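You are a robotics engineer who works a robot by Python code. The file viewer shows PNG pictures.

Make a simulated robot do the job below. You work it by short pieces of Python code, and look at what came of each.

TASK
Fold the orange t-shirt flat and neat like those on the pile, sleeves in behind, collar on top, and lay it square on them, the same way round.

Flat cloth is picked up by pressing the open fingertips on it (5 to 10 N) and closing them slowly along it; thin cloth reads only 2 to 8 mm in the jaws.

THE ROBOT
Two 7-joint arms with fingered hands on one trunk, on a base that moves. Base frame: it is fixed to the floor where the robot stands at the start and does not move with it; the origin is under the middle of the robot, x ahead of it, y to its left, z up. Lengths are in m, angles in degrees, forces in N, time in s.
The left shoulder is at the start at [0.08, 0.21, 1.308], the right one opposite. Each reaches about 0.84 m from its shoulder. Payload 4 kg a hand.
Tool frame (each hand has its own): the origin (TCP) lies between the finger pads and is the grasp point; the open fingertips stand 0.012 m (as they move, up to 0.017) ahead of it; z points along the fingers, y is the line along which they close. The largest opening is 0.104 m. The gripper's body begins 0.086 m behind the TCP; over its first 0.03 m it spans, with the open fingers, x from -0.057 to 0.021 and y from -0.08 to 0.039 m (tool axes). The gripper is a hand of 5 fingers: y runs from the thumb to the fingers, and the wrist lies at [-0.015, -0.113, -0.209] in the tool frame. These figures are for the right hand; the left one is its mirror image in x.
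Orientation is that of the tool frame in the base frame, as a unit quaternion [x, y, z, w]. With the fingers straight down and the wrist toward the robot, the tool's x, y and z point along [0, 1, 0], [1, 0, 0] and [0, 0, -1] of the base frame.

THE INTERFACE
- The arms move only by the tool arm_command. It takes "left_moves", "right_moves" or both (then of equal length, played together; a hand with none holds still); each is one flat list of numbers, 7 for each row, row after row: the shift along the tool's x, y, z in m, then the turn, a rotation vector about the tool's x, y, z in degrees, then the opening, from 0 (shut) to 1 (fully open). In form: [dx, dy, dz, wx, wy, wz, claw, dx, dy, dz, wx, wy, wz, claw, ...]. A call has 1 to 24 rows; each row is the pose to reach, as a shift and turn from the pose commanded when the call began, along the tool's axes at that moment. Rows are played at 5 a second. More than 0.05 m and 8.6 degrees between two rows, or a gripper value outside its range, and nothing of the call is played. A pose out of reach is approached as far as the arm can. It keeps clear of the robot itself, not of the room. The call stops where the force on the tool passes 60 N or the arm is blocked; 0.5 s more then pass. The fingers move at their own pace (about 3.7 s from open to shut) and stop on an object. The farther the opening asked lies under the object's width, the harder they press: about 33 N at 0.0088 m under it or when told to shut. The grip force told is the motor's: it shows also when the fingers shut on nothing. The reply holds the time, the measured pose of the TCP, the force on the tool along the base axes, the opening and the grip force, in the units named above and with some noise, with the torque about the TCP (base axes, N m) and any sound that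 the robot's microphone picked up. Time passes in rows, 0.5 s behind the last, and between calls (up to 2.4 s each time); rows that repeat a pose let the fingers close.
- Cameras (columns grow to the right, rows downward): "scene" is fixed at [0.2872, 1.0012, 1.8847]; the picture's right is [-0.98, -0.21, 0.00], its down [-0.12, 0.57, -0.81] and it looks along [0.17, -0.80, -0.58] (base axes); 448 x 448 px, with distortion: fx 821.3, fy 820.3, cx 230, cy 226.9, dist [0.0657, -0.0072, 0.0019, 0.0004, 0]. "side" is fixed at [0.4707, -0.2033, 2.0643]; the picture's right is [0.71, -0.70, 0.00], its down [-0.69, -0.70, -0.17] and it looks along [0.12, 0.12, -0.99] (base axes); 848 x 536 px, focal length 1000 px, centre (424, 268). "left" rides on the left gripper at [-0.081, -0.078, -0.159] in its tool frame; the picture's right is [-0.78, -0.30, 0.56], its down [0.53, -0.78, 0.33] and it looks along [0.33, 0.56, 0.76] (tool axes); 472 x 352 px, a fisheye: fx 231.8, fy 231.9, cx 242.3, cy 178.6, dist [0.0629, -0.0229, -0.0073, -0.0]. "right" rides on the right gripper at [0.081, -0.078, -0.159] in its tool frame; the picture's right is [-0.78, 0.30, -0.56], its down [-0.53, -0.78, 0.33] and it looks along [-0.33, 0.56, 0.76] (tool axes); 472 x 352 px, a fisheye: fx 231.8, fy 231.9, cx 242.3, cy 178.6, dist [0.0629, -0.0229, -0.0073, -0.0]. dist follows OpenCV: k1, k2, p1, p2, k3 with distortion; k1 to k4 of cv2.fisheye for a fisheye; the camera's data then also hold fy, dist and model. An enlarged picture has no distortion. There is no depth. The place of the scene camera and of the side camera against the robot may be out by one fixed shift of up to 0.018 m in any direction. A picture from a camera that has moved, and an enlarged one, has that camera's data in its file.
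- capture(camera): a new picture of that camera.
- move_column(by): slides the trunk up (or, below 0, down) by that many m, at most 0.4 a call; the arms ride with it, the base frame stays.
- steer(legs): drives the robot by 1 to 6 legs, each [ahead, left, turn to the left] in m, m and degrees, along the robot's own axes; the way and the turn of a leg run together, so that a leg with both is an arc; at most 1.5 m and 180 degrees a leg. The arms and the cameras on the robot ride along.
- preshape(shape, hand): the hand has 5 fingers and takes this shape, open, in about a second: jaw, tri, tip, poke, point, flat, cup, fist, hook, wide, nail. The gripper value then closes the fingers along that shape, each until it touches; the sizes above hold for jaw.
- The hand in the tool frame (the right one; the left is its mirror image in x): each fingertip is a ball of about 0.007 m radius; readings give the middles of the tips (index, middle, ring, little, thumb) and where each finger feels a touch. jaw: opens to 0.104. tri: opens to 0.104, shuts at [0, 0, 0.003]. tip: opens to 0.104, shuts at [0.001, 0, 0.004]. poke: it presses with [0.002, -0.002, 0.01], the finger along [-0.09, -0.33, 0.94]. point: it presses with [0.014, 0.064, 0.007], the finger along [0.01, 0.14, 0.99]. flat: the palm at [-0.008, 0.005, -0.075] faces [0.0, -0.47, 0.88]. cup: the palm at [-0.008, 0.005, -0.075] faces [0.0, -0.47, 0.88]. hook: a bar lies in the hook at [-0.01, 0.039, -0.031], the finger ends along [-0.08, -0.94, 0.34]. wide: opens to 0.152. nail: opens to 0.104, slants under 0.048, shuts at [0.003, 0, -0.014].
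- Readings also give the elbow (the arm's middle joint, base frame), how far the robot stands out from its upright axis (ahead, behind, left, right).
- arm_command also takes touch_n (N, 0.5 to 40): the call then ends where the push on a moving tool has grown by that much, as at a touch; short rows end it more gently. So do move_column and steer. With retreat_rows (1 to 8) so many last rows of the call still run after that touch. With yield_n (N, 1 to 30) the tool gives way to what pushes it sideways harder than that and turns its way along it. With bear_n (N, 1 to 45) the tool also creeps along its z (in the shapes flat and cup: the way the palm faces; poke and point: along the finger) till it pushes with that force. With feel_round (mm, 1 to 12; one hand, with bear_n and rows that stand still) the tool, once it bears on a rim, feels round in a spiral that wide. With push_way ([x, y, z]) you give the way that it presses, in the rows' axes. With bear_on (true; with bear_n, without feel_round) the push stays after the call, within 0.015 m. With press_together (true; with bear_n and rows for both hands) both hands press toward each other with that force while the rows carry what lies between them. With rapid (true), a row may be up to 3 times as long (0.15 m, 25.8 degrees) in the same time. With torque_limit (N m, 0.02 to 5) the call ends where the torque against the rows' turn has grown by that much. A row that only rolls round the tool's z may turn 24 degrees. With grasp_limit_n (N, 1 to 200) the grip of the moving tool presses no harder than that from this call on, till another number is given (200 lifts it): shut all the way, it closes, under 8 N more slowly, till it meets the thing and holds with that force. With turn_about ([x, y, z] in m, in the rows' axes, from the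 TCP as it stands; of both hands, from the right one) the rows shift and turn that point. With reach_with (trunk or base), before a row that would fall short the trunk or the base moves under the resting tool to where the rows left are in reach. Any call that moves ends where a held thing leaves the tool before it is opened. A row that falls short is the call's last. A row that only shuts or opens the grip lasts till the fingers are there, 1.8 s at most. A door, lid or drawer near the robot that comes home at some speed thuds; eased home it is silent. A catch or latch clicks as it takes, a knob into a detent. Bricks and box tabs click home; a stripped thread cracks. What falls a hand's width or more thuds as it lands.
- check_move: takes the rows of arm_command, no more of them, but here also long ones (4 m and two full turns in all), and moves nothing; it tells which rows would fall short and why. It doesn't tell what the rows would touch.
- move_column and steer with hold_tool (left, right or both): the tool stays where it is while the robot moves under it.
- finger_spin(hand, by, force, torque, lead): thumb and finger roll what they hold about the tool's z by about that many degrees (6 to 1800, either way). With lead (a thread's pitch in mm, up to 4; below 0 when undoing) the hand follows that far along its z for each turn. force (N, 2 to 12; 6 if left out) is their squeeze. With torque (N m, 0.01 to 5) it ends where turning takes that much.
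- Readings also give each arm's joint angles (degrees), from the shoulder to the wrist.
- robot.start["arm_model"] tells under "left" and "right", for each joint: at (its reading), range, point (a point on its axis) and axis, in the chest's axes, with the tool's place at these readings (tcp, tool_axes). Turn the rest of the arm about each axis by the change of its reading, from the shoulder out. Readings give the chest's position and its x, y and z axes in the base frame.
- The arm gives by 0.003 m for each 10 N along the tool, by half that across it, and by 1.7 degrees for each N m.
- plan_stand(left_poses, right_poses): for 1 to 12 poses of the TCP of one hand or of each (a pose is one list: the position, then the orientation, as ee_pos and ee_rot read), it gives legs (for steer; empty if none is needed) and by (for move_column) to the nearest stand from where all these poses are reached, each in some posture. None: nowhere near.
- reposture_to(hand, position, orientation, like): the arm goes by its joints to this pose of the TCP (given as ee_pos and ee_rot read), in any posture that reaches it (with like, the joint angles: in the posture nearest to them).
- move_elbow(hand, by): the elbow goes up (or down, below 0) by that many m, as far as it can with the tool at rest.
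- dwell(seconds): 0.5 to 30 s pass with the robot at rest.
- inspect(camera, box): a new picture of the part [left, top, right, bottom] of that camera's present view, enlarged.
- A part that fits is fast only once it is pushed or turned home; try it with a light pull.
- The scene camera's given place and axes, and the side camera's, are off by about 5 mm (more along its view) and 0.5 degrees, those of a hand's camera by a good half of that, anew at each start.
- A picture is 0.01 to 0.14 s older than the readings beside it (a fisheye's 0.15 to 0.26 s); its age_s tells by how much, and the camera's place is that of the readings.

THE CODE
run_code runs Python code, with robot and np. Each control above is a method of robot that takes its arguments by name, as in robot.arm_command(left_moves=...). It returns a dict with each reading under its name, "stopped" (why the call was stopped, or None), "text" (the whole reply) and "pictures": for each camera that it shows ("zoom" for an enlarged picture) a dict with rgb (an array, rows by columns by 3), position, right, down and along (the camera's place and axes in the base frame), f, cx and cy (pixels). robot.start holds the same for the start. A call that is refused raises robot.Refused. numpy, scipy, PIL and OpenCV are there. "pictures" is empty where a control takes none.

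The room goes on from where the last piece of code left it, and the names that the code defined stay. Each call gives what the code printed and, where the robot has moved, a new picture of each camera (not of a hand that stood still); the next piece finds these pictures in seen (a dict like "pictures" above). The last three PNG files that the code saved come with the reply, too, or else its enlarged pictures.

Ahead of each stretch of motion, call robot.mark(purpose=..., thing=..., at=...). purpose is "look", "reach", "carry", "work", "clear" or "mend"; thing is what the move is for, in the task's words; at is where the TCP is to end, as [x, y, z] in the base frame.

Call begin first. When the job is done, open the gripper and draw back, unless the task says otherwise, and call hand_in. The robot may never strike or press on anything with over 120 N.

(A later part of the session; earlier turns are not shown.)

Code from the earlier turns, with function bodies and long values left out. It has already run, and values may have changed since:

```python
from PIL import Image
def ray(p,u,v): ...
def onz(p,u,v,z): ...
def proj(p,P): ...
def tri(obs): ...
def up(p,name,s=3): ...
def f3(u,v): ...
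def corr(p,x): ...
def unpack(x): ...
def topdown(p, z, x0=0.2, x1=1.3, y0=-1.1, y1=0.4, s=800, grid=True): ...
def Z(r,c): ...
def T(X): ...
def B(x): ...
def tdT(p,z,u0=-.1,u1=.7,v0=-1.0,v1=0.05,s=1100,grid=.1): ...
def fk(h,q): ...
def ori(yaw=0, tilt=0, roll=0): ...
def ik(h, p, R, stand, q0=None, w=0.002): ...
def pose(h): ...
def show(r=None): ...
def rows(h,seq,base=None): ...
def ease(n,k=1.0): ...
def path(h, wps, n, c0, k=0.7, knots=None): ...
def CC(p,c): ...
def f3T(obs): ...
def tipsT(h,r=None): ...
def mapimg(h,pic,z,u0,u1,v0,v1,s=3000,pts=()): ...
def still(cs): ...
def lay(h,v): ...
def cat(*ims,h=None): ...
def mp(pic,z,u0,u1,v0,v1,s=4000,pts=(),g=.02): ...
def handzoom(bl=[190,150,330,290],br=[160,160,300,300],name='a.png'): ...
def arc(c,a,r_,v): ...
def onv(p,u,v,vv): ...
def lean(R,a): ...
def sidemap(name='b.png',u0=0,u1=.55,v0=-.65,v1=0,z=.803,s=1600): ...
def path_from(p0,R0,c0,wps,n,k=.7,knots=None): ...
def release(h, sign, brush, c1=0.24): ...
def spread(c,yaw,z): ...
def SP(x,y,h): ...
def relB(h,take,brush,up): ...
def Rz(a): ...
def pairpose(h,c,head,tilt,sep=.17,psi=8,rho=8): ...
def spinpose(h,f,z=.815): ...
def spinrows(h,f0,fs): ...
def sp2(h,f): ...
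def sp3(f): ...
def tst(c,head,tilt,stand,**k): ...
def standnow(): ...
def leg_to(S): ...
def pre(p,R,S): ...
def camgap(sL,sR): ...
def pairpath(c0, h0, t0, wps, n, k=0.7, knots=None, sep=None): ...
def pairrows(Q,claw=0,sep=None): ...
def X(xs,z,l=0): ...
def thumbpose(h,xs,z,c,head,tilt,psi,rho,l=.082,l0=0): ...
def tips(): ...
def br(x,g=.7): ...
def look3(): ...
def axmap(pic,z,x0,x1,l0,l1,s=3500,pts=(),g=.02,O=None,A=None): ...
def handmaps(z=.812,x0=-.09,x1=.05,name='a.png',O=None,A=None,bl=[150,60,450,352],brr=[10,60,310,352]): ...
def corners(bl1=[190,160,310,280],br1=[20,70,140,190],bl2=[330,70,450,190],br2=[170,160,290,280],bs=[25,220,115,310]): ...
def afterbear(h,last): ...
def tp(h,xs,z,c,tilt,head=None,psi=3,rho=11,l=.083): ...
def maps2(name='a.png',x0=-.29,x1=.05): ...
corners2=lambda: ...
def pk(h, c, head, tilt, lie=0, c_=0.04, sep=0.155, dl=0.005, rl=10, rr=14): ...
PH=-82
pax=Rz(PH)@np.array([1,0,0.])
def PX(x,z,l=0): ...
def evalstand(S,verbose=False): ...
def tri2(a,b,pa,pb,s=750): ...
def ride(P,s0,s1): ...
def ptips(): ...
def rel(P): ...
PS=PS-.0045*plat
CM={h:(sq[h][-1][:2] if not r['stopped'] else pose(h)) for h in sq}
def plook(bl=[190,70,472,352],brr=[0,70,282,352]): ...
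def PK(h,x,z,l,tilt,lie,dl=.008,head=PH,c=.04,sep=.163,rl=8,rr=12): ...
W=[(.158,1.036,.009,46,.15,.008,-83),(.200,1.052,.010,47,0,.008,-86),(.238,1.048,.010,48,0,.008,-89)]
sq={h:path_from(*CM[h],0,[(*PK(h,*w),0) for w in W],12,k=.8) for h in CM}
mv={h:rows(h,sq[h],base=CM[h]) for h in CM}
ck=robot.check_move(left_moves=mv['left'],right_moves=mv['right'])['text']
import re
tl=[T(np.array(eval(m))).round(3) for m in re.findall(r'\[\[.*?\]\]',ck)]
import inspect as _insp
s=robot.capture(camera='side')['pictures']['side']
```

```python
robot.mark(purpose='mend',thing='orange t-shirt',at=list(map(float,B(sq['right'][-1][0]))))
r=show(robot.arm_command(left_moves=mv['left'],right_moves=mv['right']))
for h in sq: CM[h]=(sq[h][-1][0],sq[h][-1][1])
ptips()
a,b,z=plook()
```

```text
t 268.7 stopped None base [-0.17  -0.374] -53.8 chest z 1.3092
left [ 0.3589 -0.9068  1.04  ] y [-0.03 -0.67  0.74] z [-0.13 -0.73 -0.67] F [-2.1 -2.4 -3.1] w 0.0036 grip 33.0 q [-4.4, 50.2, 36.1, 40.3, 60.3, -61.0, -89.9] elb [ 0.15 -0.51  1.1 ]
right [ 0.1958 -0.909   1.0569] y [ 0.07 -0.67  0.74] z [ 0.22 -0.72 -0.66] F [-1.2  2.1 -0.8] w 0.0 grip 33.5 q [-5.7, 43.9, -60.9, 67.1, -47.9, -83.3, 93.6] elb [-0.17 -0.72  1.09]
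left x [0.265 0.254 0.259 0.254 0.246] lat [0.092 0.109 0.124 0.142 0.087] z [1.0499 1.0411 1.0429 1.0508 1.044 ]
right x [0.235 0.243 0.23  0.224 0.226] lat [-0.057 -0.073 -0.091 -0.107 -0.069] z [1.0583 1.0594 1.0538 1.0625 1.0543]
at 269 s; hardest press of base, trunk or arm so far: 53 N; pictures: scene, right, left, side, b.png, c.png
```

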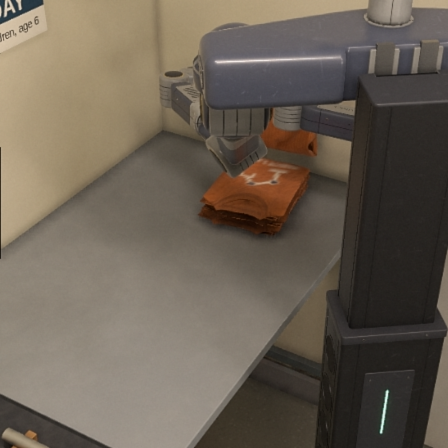

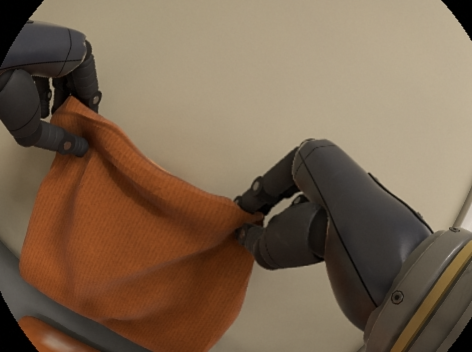

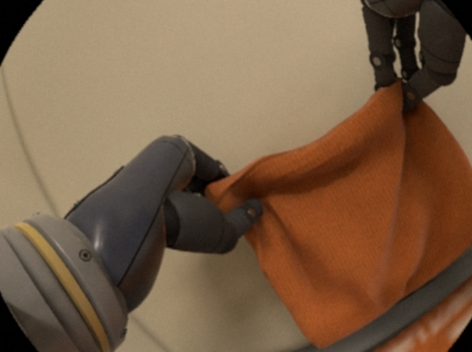

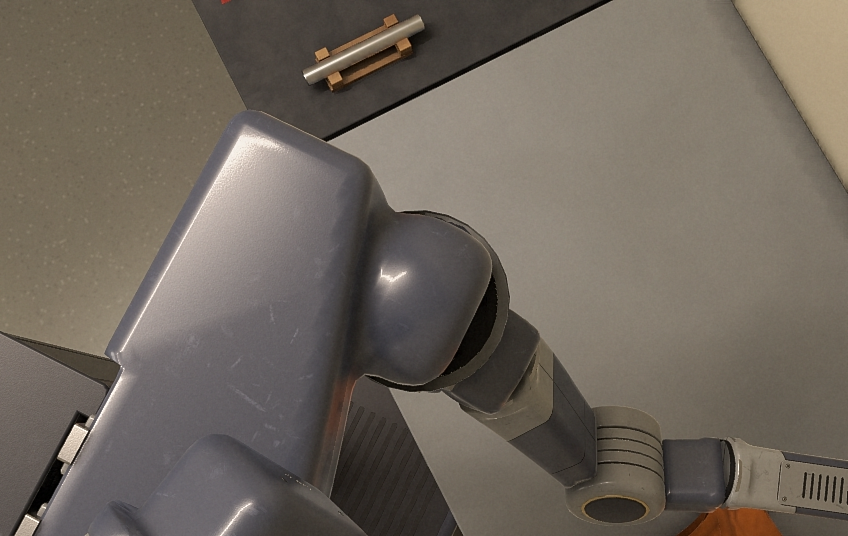

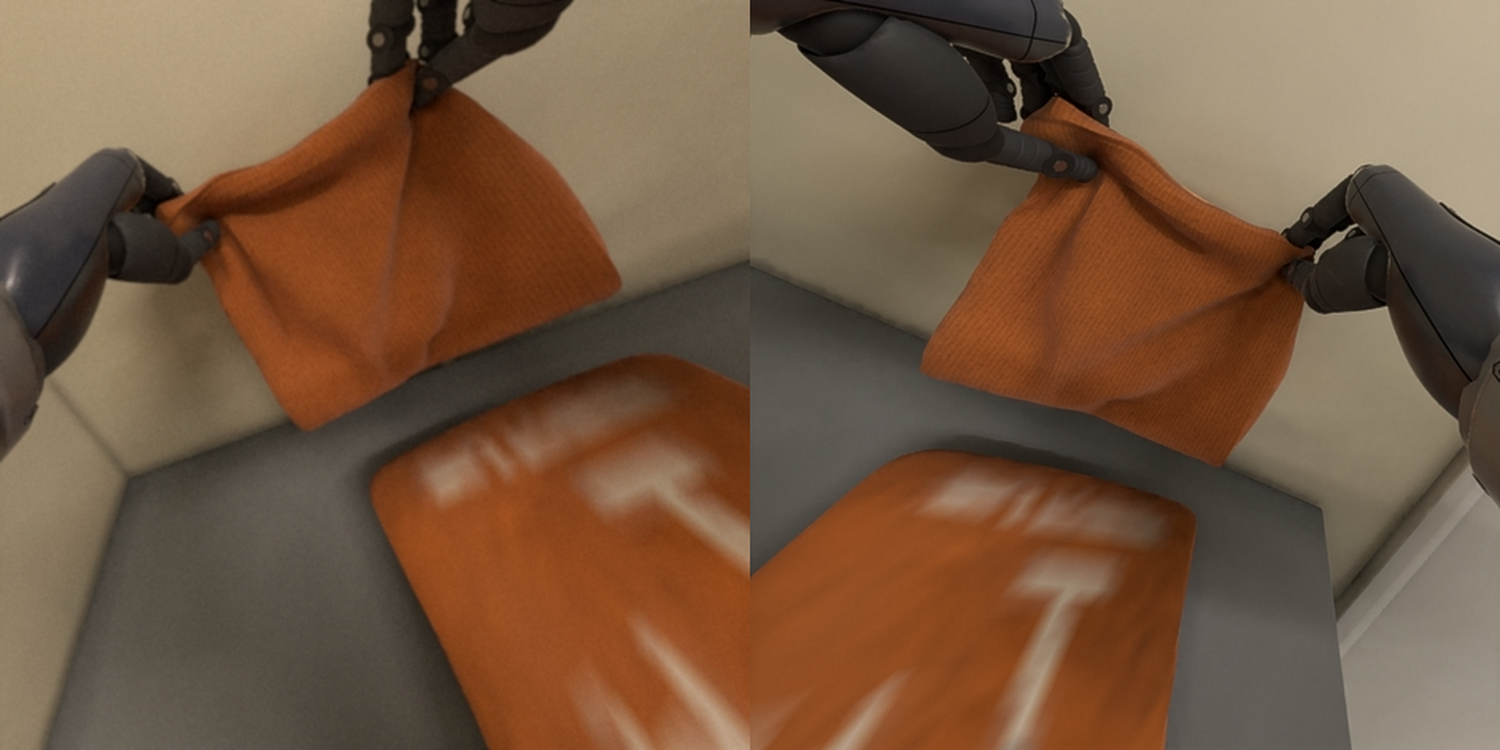

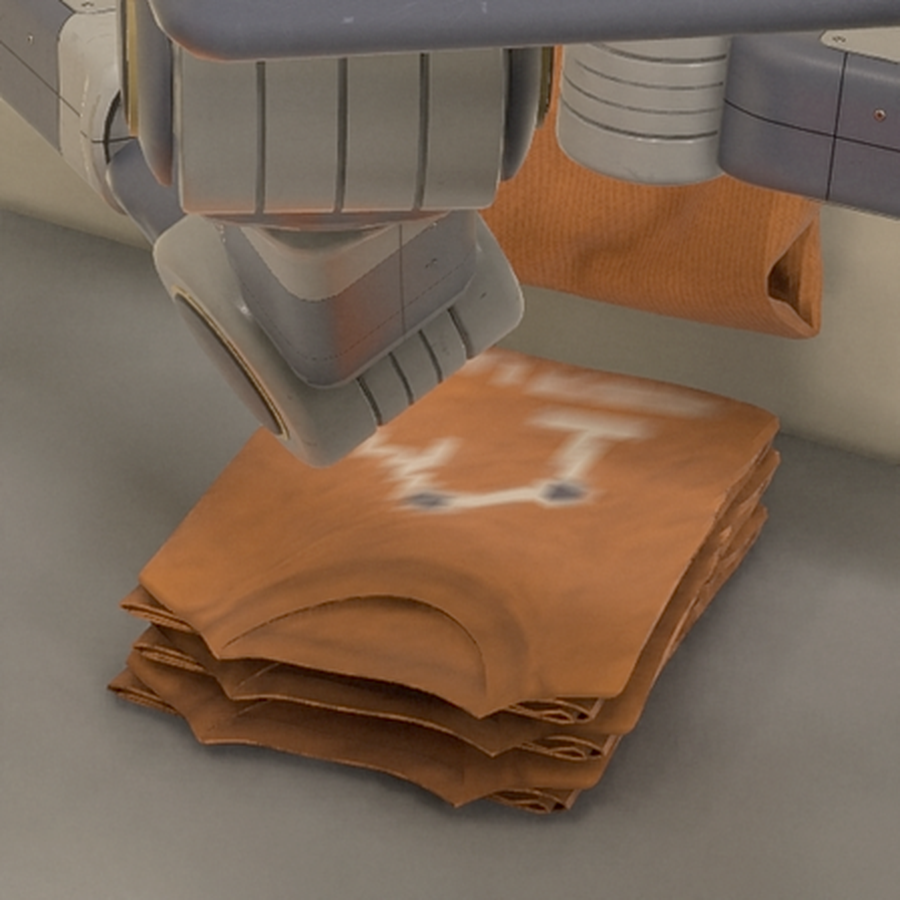

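```python
for nm,pa,pb in [('L corner',(303,431),(922,368)),('R corner',(620,290),(1222,466)),('mid',(408,380),(1090,412)),('pile L',(372,482),(905,458)),('pile R',(668,357),(1196,512))]:
    P,res=tri2(a,b,pa,pb);print(nm,rel(P),res)
for zz in [.845]:
    A1=axmap(a,zz,.10,.28,-.15,.15,2500,O=PS,A=pax);A2=axmap(b,zz,.10,.28,-.15,.15,2500,O=PS,A=pax)
    Image.fromarray(br(np.hstack([A1,A2]))).save('a.png')
```

```text
L corner [0.216 0.108 0.894] [0.0023, 0.0023]
R corner [ 0.201 -0.096  0.897] [0.003, 0.003]
mid [0.286 0.011 0.801] [0.0033, 0.0033]
pile L [0.196 0.084 0.861] [0.0041, 0.0041]
pile R [ 0.197 -0.098  0.851] [0.0012, 0.0012]
at 269 s; hardest press of base, trunk or arm so far: 53 N; pictures: a.png
```

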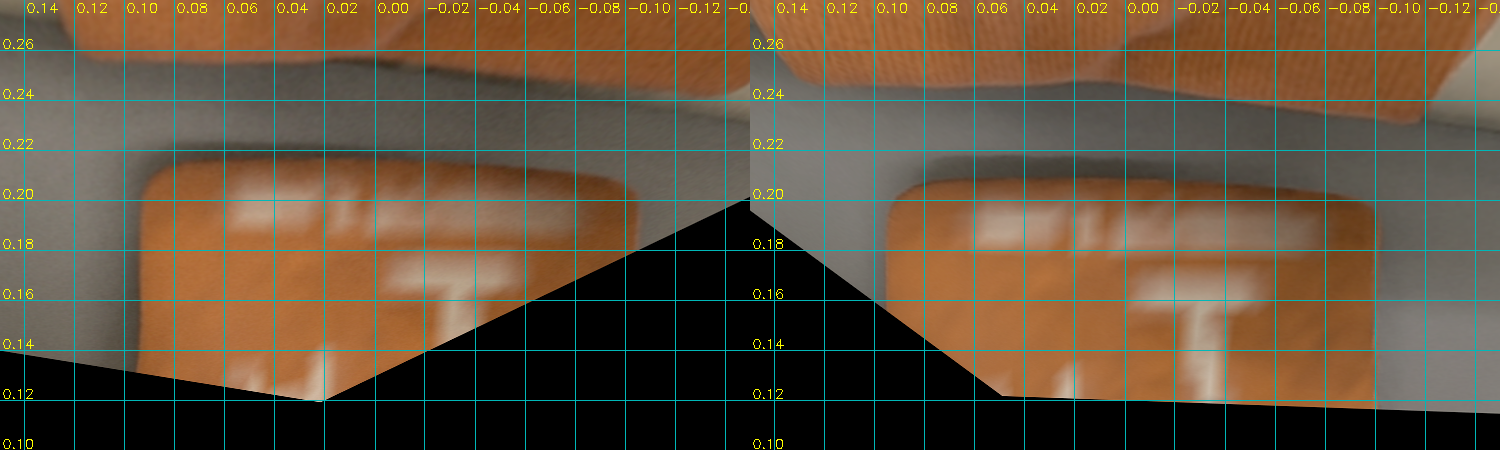

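```python
kn=[(.238,1.025,.006,48,0.0,-89),(.232,1.006,.004,48,0.0,-88.5),(.205,.997,.004,47,.05,-87),(.165,.992,.004,46,.2,-85),(.13,.977,.004,44,.38,-83.5),(.10,.955,.004,42,.55,-82.5)]
sq={};mv={}
for h in CM:
    tg=[PK(h,x,z,l,t,lie,head=hd)+(0.,) for x,z,l,t,lie,hd in kn]
    sq[h]=path_from(CM[h][0],CM[h][1],0.,tg,16)
    mv[h]=rows(h,sq[h],base=CM[h])
    print(h);
    for p,R,c in sq[h]: print(rel(p),rel(p+R@np.array([0,-.01,.003])))
print(camgap(sq['left'],sq['right']))
print(robot.check_move(left_moves=mv['left'],right_moves=mv['right'])['text'])
```

```text
left
[0.248 0.096 1.039] [0.243 0.097 1.03 ]
[0.248 0.095 1.032] [0.243 0.096 1.022]
[0.247 0.093 1.022] [0.243 0.094 1.013]
[0.245 0.092 1.01 ] [0.24  0.093 1.   ]
[0.238 0.091 1.   ] [0.234 0.092 0.991]
[0.224 0.091 0.996] [0.219 0.092 0.986]
[0.208 0.092 0.993] [0.203 0.092 0.983]
[0.192 0.092 0.991] [0.187 0.092 0.982]
[0.176 0.092 0.989] [0.171 0.092 0.98 ]
[0.161 0.092 0.986] [0.156 0.092 0.977]
[0.148 0.092 0.98 ] [0.143 0.092 0.971]
[0.136 0.092 0.974] [0.13  0.092 0.965]
[0.125 0.092 0.968] [0.12  0.092 0.959]
[0.117 0.092 0.962] [0.112 0.092 0.953]
[0.111 0.092 0.957] [0.106 0.092 0.948]
[0.107 0.092 0.954] [0.102 0.092 0.945]
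right
[ 0.228 -0.065  1.056] [ 0.223 -0.065  1.046]
[ 0.228 -0.067  1.048] [ 0.223 -0.066  1.039]
[ 0.228 -0.068  1.038] [ 0.223 -0.068  1.029]
[ 0.226 -0.07   1.026] [ 0.221 -0.069  1.016]
[ 0.22  -0.071  1.016] [ 0.215 -0.07   1.007]
[ 0.206 -0.071  1.011] [ 0.201 -0.07   1.002]
[ 0.19  -0.071  1.008] [ 0.185 -0.07   0.999]
[ 0.174 -0.071  1.006] [ 0.17  -0.07   0.997]
[ 0.159 -0.071  1.004] [ 0.154 -0.07   0.995]
[ 0.145 -0.071  0.999] [ 0.14 -0.07  0.99]
[ 0.132 -0.071  0.993] [ 0.127 -0.07   0.983]
[ 0.12  -0.071  0.986] [ 0.115 -0.07   0.977]
[ 0.111 -0.071  0.979] [ 0.106 -0.07   0.97 ]
[ 0.103 -0.071  0.973] [ 0.098 -0.07   0.964]
[ 0.097 -0.071  0.968] [ 0.092 -0.07   0.959]
[ 0.094 -0.071  0.964] [ 0.088 -0.07   0.955]
[0.07  0.07  0.07  0.07  0.07  0.07  0.07  0.071 0.071 0.071 0.07  0.07
 0.07  0.07  0.07  0.07 ]
every row is in reach
left fingertips at the last pose, as now bent (base frame): [[0.67, -0.646, 0.957], [0.687, -0.637, 0.95], [0.702, -0.641, 0.95], [0.72, -0.639, 0.96], [0.666, -0.627, 0.953]]
right fingertips at the last pose, as now bent (base frame): [[0.526, -0.598, 0.961], [0.508, -0.606, 0.96], [0.491, -0.592, 0.956], [0.476, -0.585, 0.965], [0.514, -0.589, 0.957]]
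at 269 s; hardest press of base, trunk or arm so far: 53 N; pictures: scene, side
```

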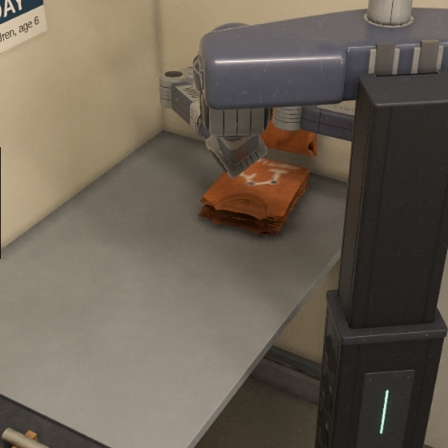

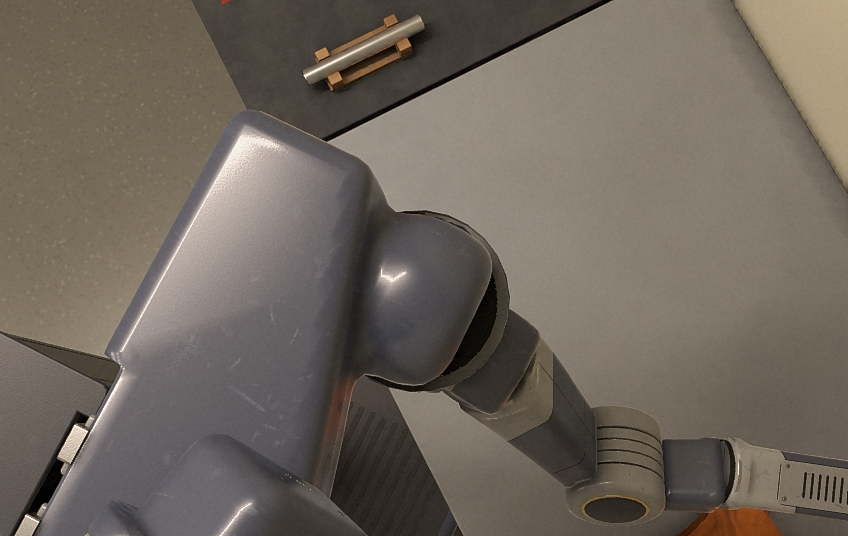

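```python
kn=[(.238,1.022,.006,48,0.0,-89),(.234,1.001,.004,48,0.0,-88.5),(.209,.989,.004,47,.05,-87),(.168,.983,.004,46,.2,-85),(.132,.970,.004,44,.38,-83.5),(.105,.952,.004,42,.55,-82.5)]
sq={};mv={}
for h in CM:
    tg=[PK(h,x,z,l,t,lie,head=hd)+(0.,) for x,z,l,t,lie,hd in kn]
    sq[h]=path_from(CM[h][0],CM[h][1],0.,tg,16)
    mv[h]=rows(h,sq[h],base=CM[h])
print(min(camgap(sq['left'],sq['right'])))
robot.mark(purpose='carry',thing='orange t-shirt',at=list(map(float,B(sq['right'][-1][0]))))
r=show(robot.arm_command(left_moves=mv['left'],right_moves=mv['right']))
for h in sq: CM[h]=(sq[h][-1][0],sq[h][-1][1])
ptips()
a,b,z=plook()
```

```text
0.07
t 272.4 stopped None base [-0.17  -0.374] -53.8 chest z 1.3097
left [ 0.3341 -0.7743  0.9462] y [ 0.05 -0.74  0.67] z [-0.06 -0.67 -0.74] F [ 0.5 -5.7 -3.3] w 0.0036 grip 33.0 q [-9.8, 24.0, 40.7, 66.6, 64.9, -63.9, -85.6] elb [ 0.08 -0.42  1.03]
right [ 0.1715 -0.7827  0.9572] y [ 0.15 -0.73  0.67] z [ 0.29 -0.62 -0.73] F [-0.  -1.6  0. ] w 0.0 grip 33.4 q [-9.3, 29.6, -68.3, 71.8, -52.3, -88.0, 102.2] elb [-0.21 -0.68  1.04]
left x [0.132 0.118 0.122 0.116 0.113] lat [0.088 0.104 0.118 0.136 0.081] z [0.9544 0.9468 0.9483 0.9568 0.9504]
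right x [0.105 0.116 0.105 0.101 0.098] lat [-0.062 -0.078 -0.097 -0.113 -0.075] z [0.958  0.9581 0.9537 0.9628 0.9537]
at 273 s; hardest press of base, trunk or arm so far: 53 N; pictures: scene, right, left, side, b.png, c.png
```

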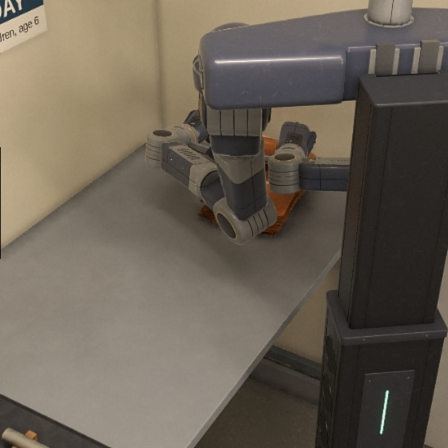

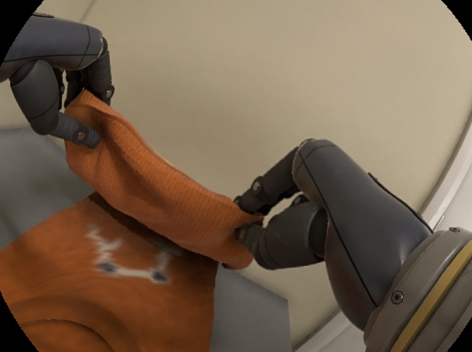

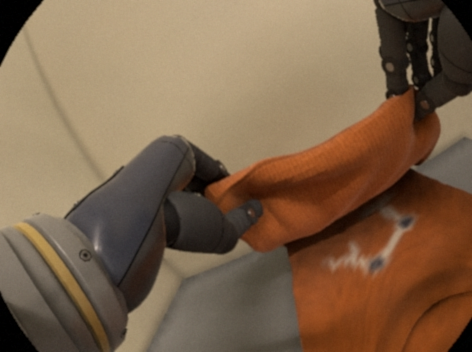

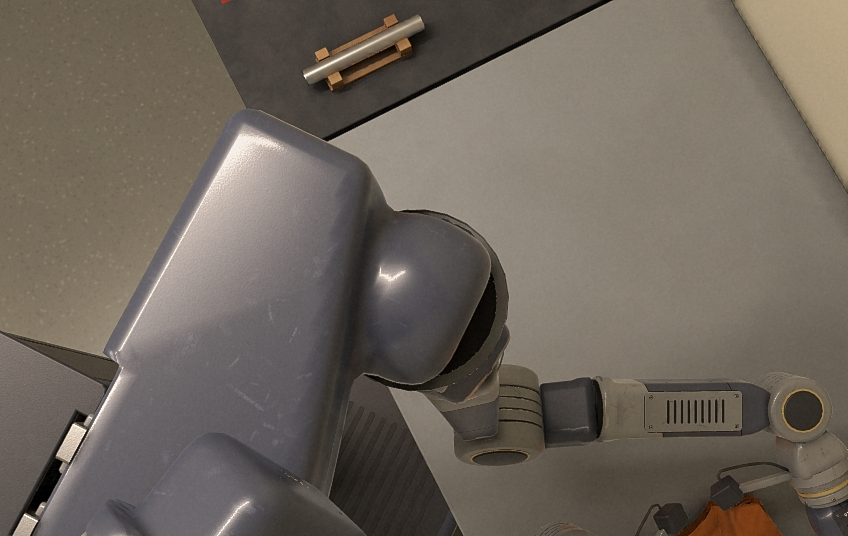

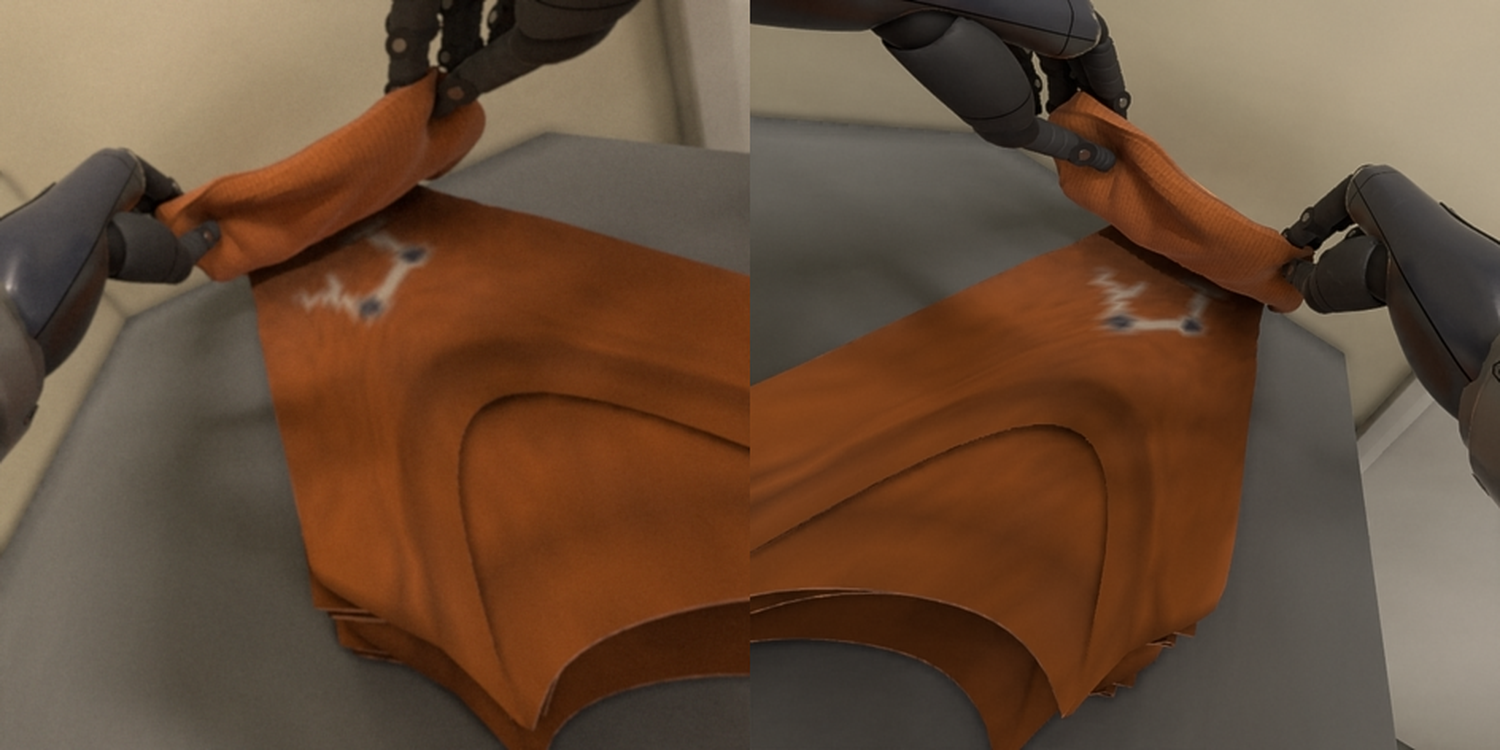

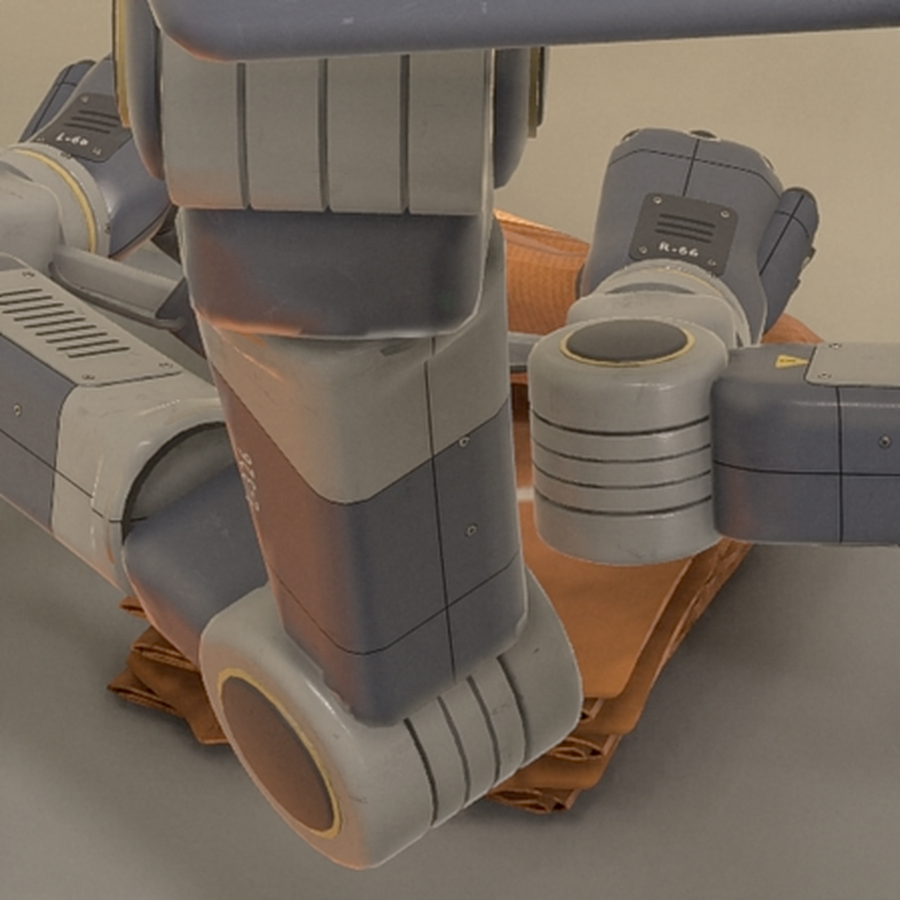

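```python
A1=axmap(a,.85,-.06,.28,-.16,.16,2300,O=PS,A=pax);A2=axmap(b,.85,-.06,.28,-.16,.16,2300,O=PS,A=pax)
Image.fromarray(br(np.hstack([A1,A2]))).save('a.png')
for nm,pa,pb in [('dot1',(369,306),(1119,322)),('dot2',(410,256),(1191,326))]:
    P,res=tri2(a,b,pa,pb);print(nm,rel(P),res)
a2,b2=handzoom([220,150,400,330],[70,150,290,330],'b.png')
```

```text
dot1 [0.088 0.015 0.853] [0.0032, 0.0032]
dot2 [ 0.12  -0.034  0.846] [0.0028, 0.0028]
at 273 s; hardest press of base, trunk or arm so far: 53 N; pictures: a.png, b.png
```

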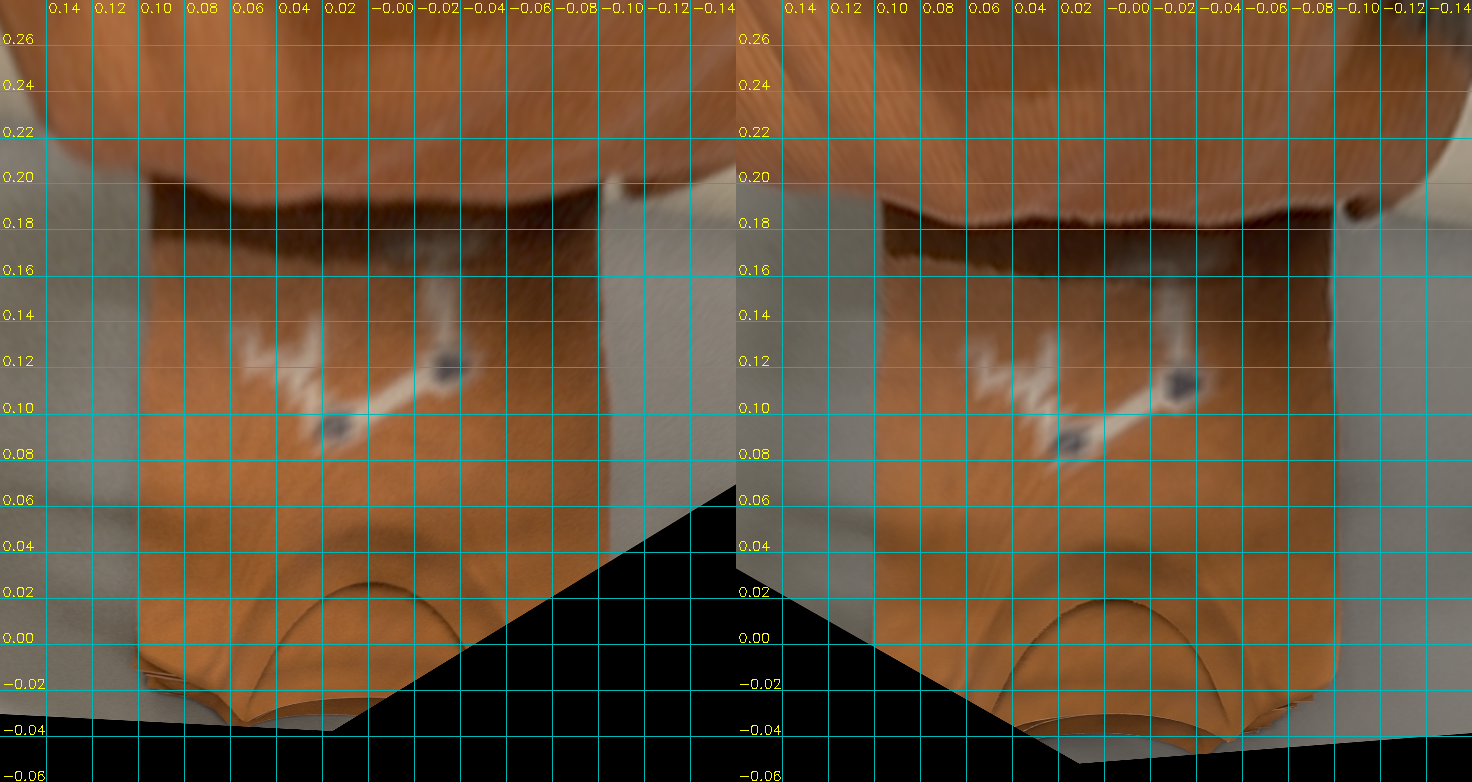

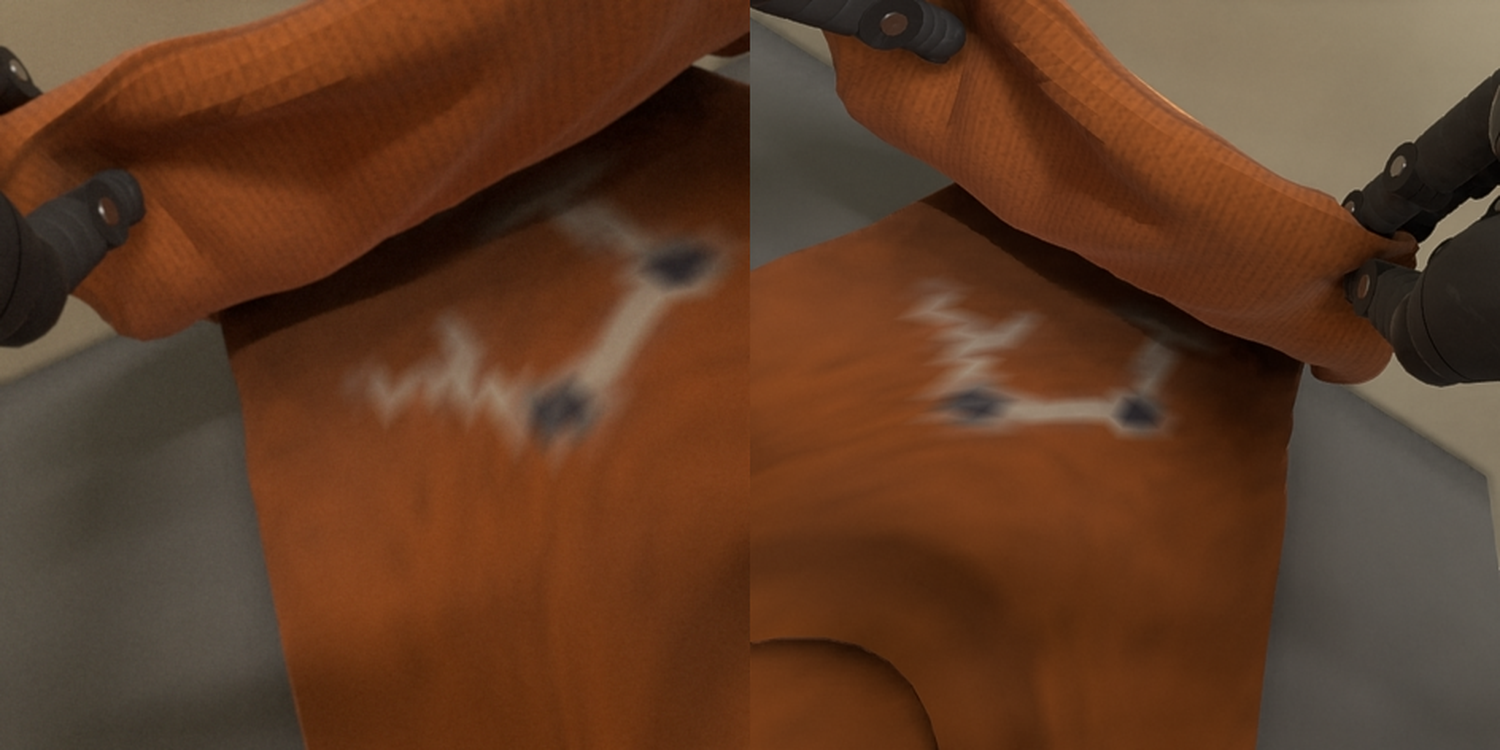

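```python
kn=[(.082,.929,.004,40,.7,-82),(.062,.902,.004,38,.86,-82),(.049,.875,.004,36,1.,-82)]
sq={};mv={}
for h in CM:
    tg=[PK(h,x,z,l,t,lie,head=hd)+(0.,) for x,z,l,t,lie,hd in kn]
    sq[h]=path_from(CM[h][0],CM[h][1],0.,tg,10)
    mv[h]=rows(h,sq[h],base=CM[h])
print(min(camgap(sq['left'],sq['right'])))
ck=robot.check_move(left_moves=mv['left'],right_moves=mv['right'])['text'];print(ck[:80])
if ck.startswith('every') and min(camgap(sq['left'],sq['right']))>.06:
    robot.mark(purpose='carry',thing='orange t-shirt',at=list(map(float,B(sq['right'][-1][0]))))
    r=show(robot.arm_command(left_moves=mv['left'],right_moves=mv['right']))
    for h in sq: CM[h]=(sq[h][-1][0],sq[h][-1][1])
    ptips()
    a,b,z=plook()
```

```text
0.069
every row is in reach
left fingertips at the last pose, as now bent (base frame)
t 275.0 stopped None base [-0.17  -0.374] -53.8 chest z 1.31
left [ 0.3261 -0.7206  0.8778] y [ 0.07 -0.8   0.6 ] z [-0.05 -0.6  -0.8 ] F [ 1.1 -6.1  5.2] w 0.0037 grip 33.3 q [-7.9, 17.4, 41.7, 64.7, 65.8, -64.3, -90.8] elb [ 0.07 -0.39  1.02]
right [ 0.1639 -0.7273  0.8803] y [ 0.16 -0.79  0.6 ] z [ 0.29 -0.54 -0.79] F [-0.1 -2.4 14.2] w 0.0 grip 33.0 q [-19.9, 26.6, -65.9, 61.5, -49.2, -88.2, 113.8] elb [-0.2  -0.65  1.04]
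left x [0.078 0.065 0.067 0.062 0.059] lat [0.088 0.103 0.118 0.136 0.081] z [0.8841 0.8797 0.8793 0.8885 0.882 ]
right x [0.049 0.061 0.049 0.046 0.042] lat [-0.062 -0.077 -0.097 -0.113 -0.075] z [0.8806 0.8802 0.8762 0.8854 0.8769]
at 277 s; hardest press of base, trunk or arm so far: 53 N; pictures: scene, right, left, side, b.png, c.png
```

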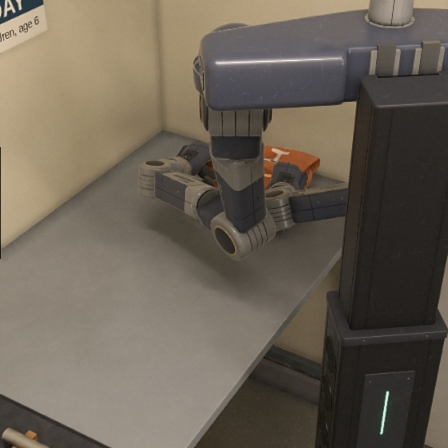

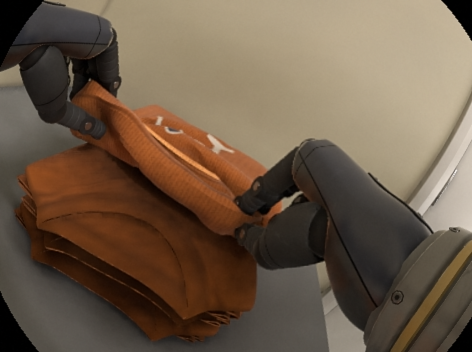

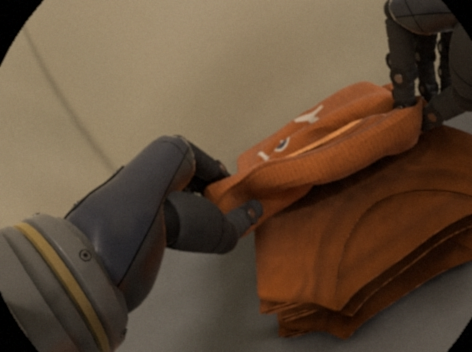

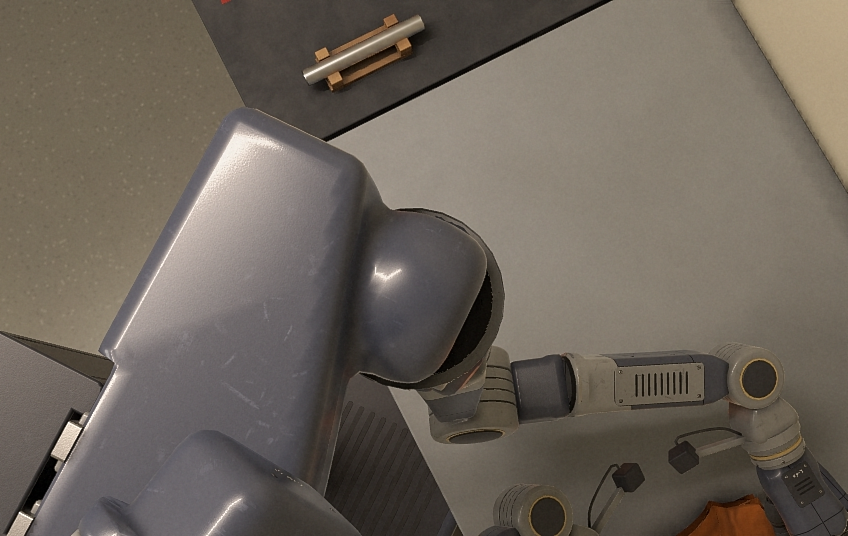

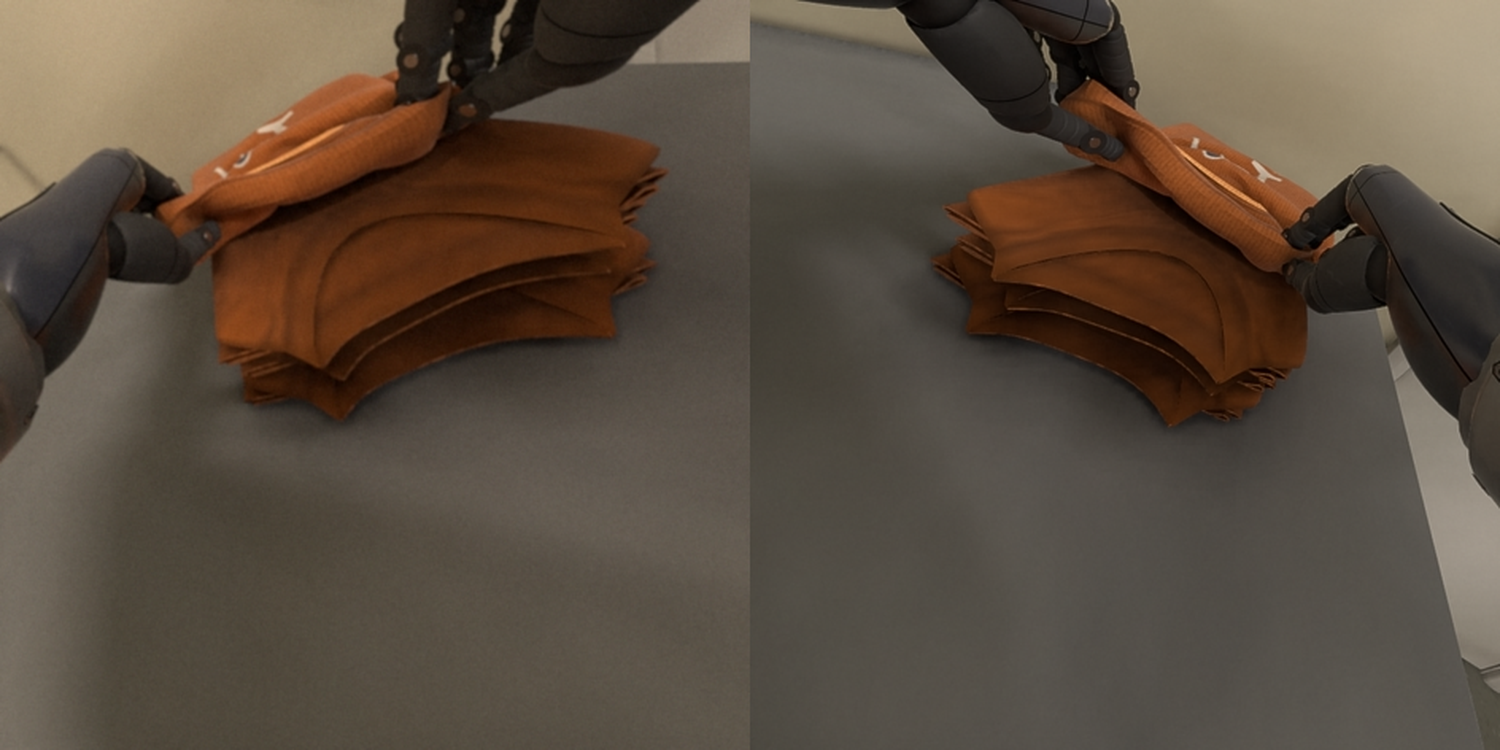

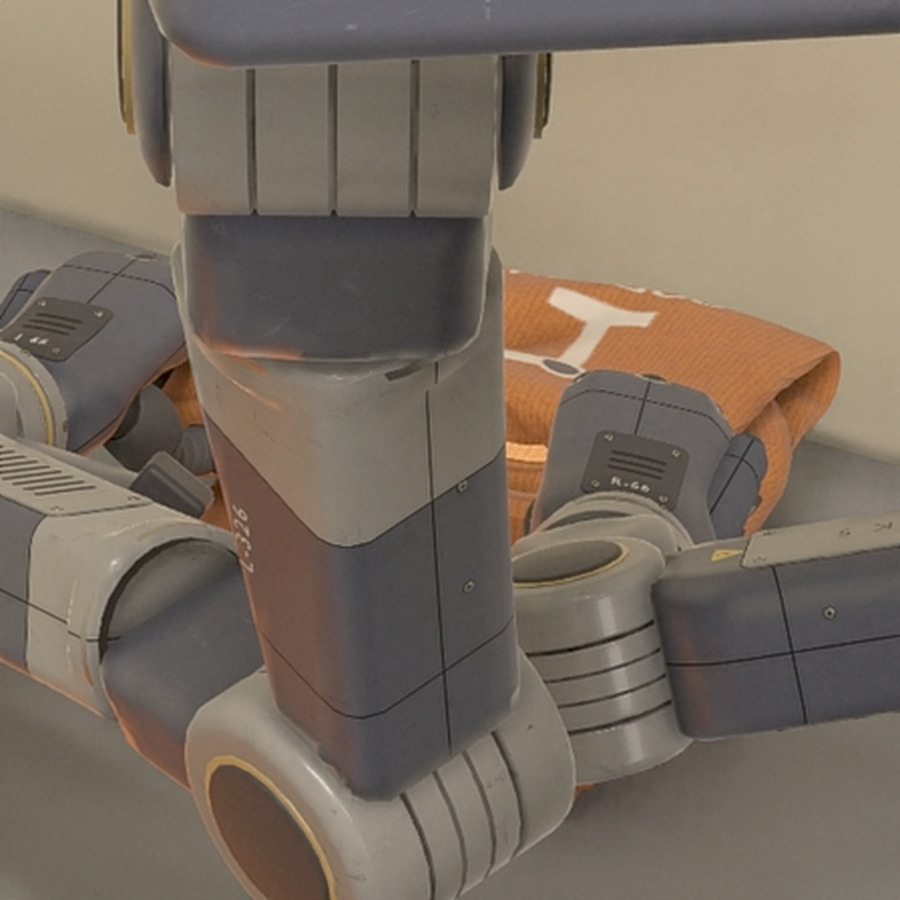

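```python
zc=CC(z,'scene');k=z['rgb'].shape[1]/900
for nm,px in [('pk corner',(838,352)),('pk lower',(832,400)),('pile corner(prev)',(778,420)),('dot2',(562,368)),('Tjunction',(603,318))]:
    print(nm,[tuple(rel(T(onz(zc,px[0]*k,px[1]*k,zz)))) for zz in (.85,.865,.88,.895)])
a2,b2=handzoom([220,60,450,290],[50,60,300,310],'b.png')
```

```text
pk corner [(np.float64(0.259), np.float64(-0.1), np.float64(0.85)), (np.float64(0.234), np.float64(-0.106), np.float64(0.865)), (np.float64(0.209), np.float64(-0.113), np.float64(0.88)), (np.float64(0.184), np.float64(-0.119), np.float64(0.895))]
pk lower [(np.float64(0.221), np.float64(-0.109), np.float64(0.85)), (np.float64(0.197), np.float64(-0.115), np.float64(0.865)), (np.float64(0.173), np.float64(-0.121), np.float64(0.88)), (np.float64(0.149), np.float64(-0.127), np.float64(0.895))]
pile corner(prev) [(np.float64(0.198), np.float64(-0.093), np.float64(0.85)), (np.float64(0.174), np.float64(-0.099), np.float64(0.865)), (np.float64(0.15), np.float64(-0.106), np.float64(0.88)), (np.float64(0.126), np.float64(-0.112), np.float64(0.895))]
dot2 [(np.float64(0.204), np.float64(0.001), np.float64(0.85)), (np.float64(0.18), np.float64(-0.006), np.float64(0.865)), (np.float64(0.156), np.float64(-0.014), np.float64(0.88)), (np.float64(0.132), np.float64(-0.022), np.float64(0.895))]
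Tjunction [(np.float64(0.249), np.float64(-0.001), np.float64(0.85)), (np.float64(0.224), np.float64(-0.009), np.float64(0.865)), (np.float64(0.2), np.float64(-0.017), np.float64(0.88)), (np.float64(0.175), np.float64(-0.024), np.float64(0.895))]
at 280 s; hardest press of base, trunk or arm so far: 53 N; pictures: b.png
```

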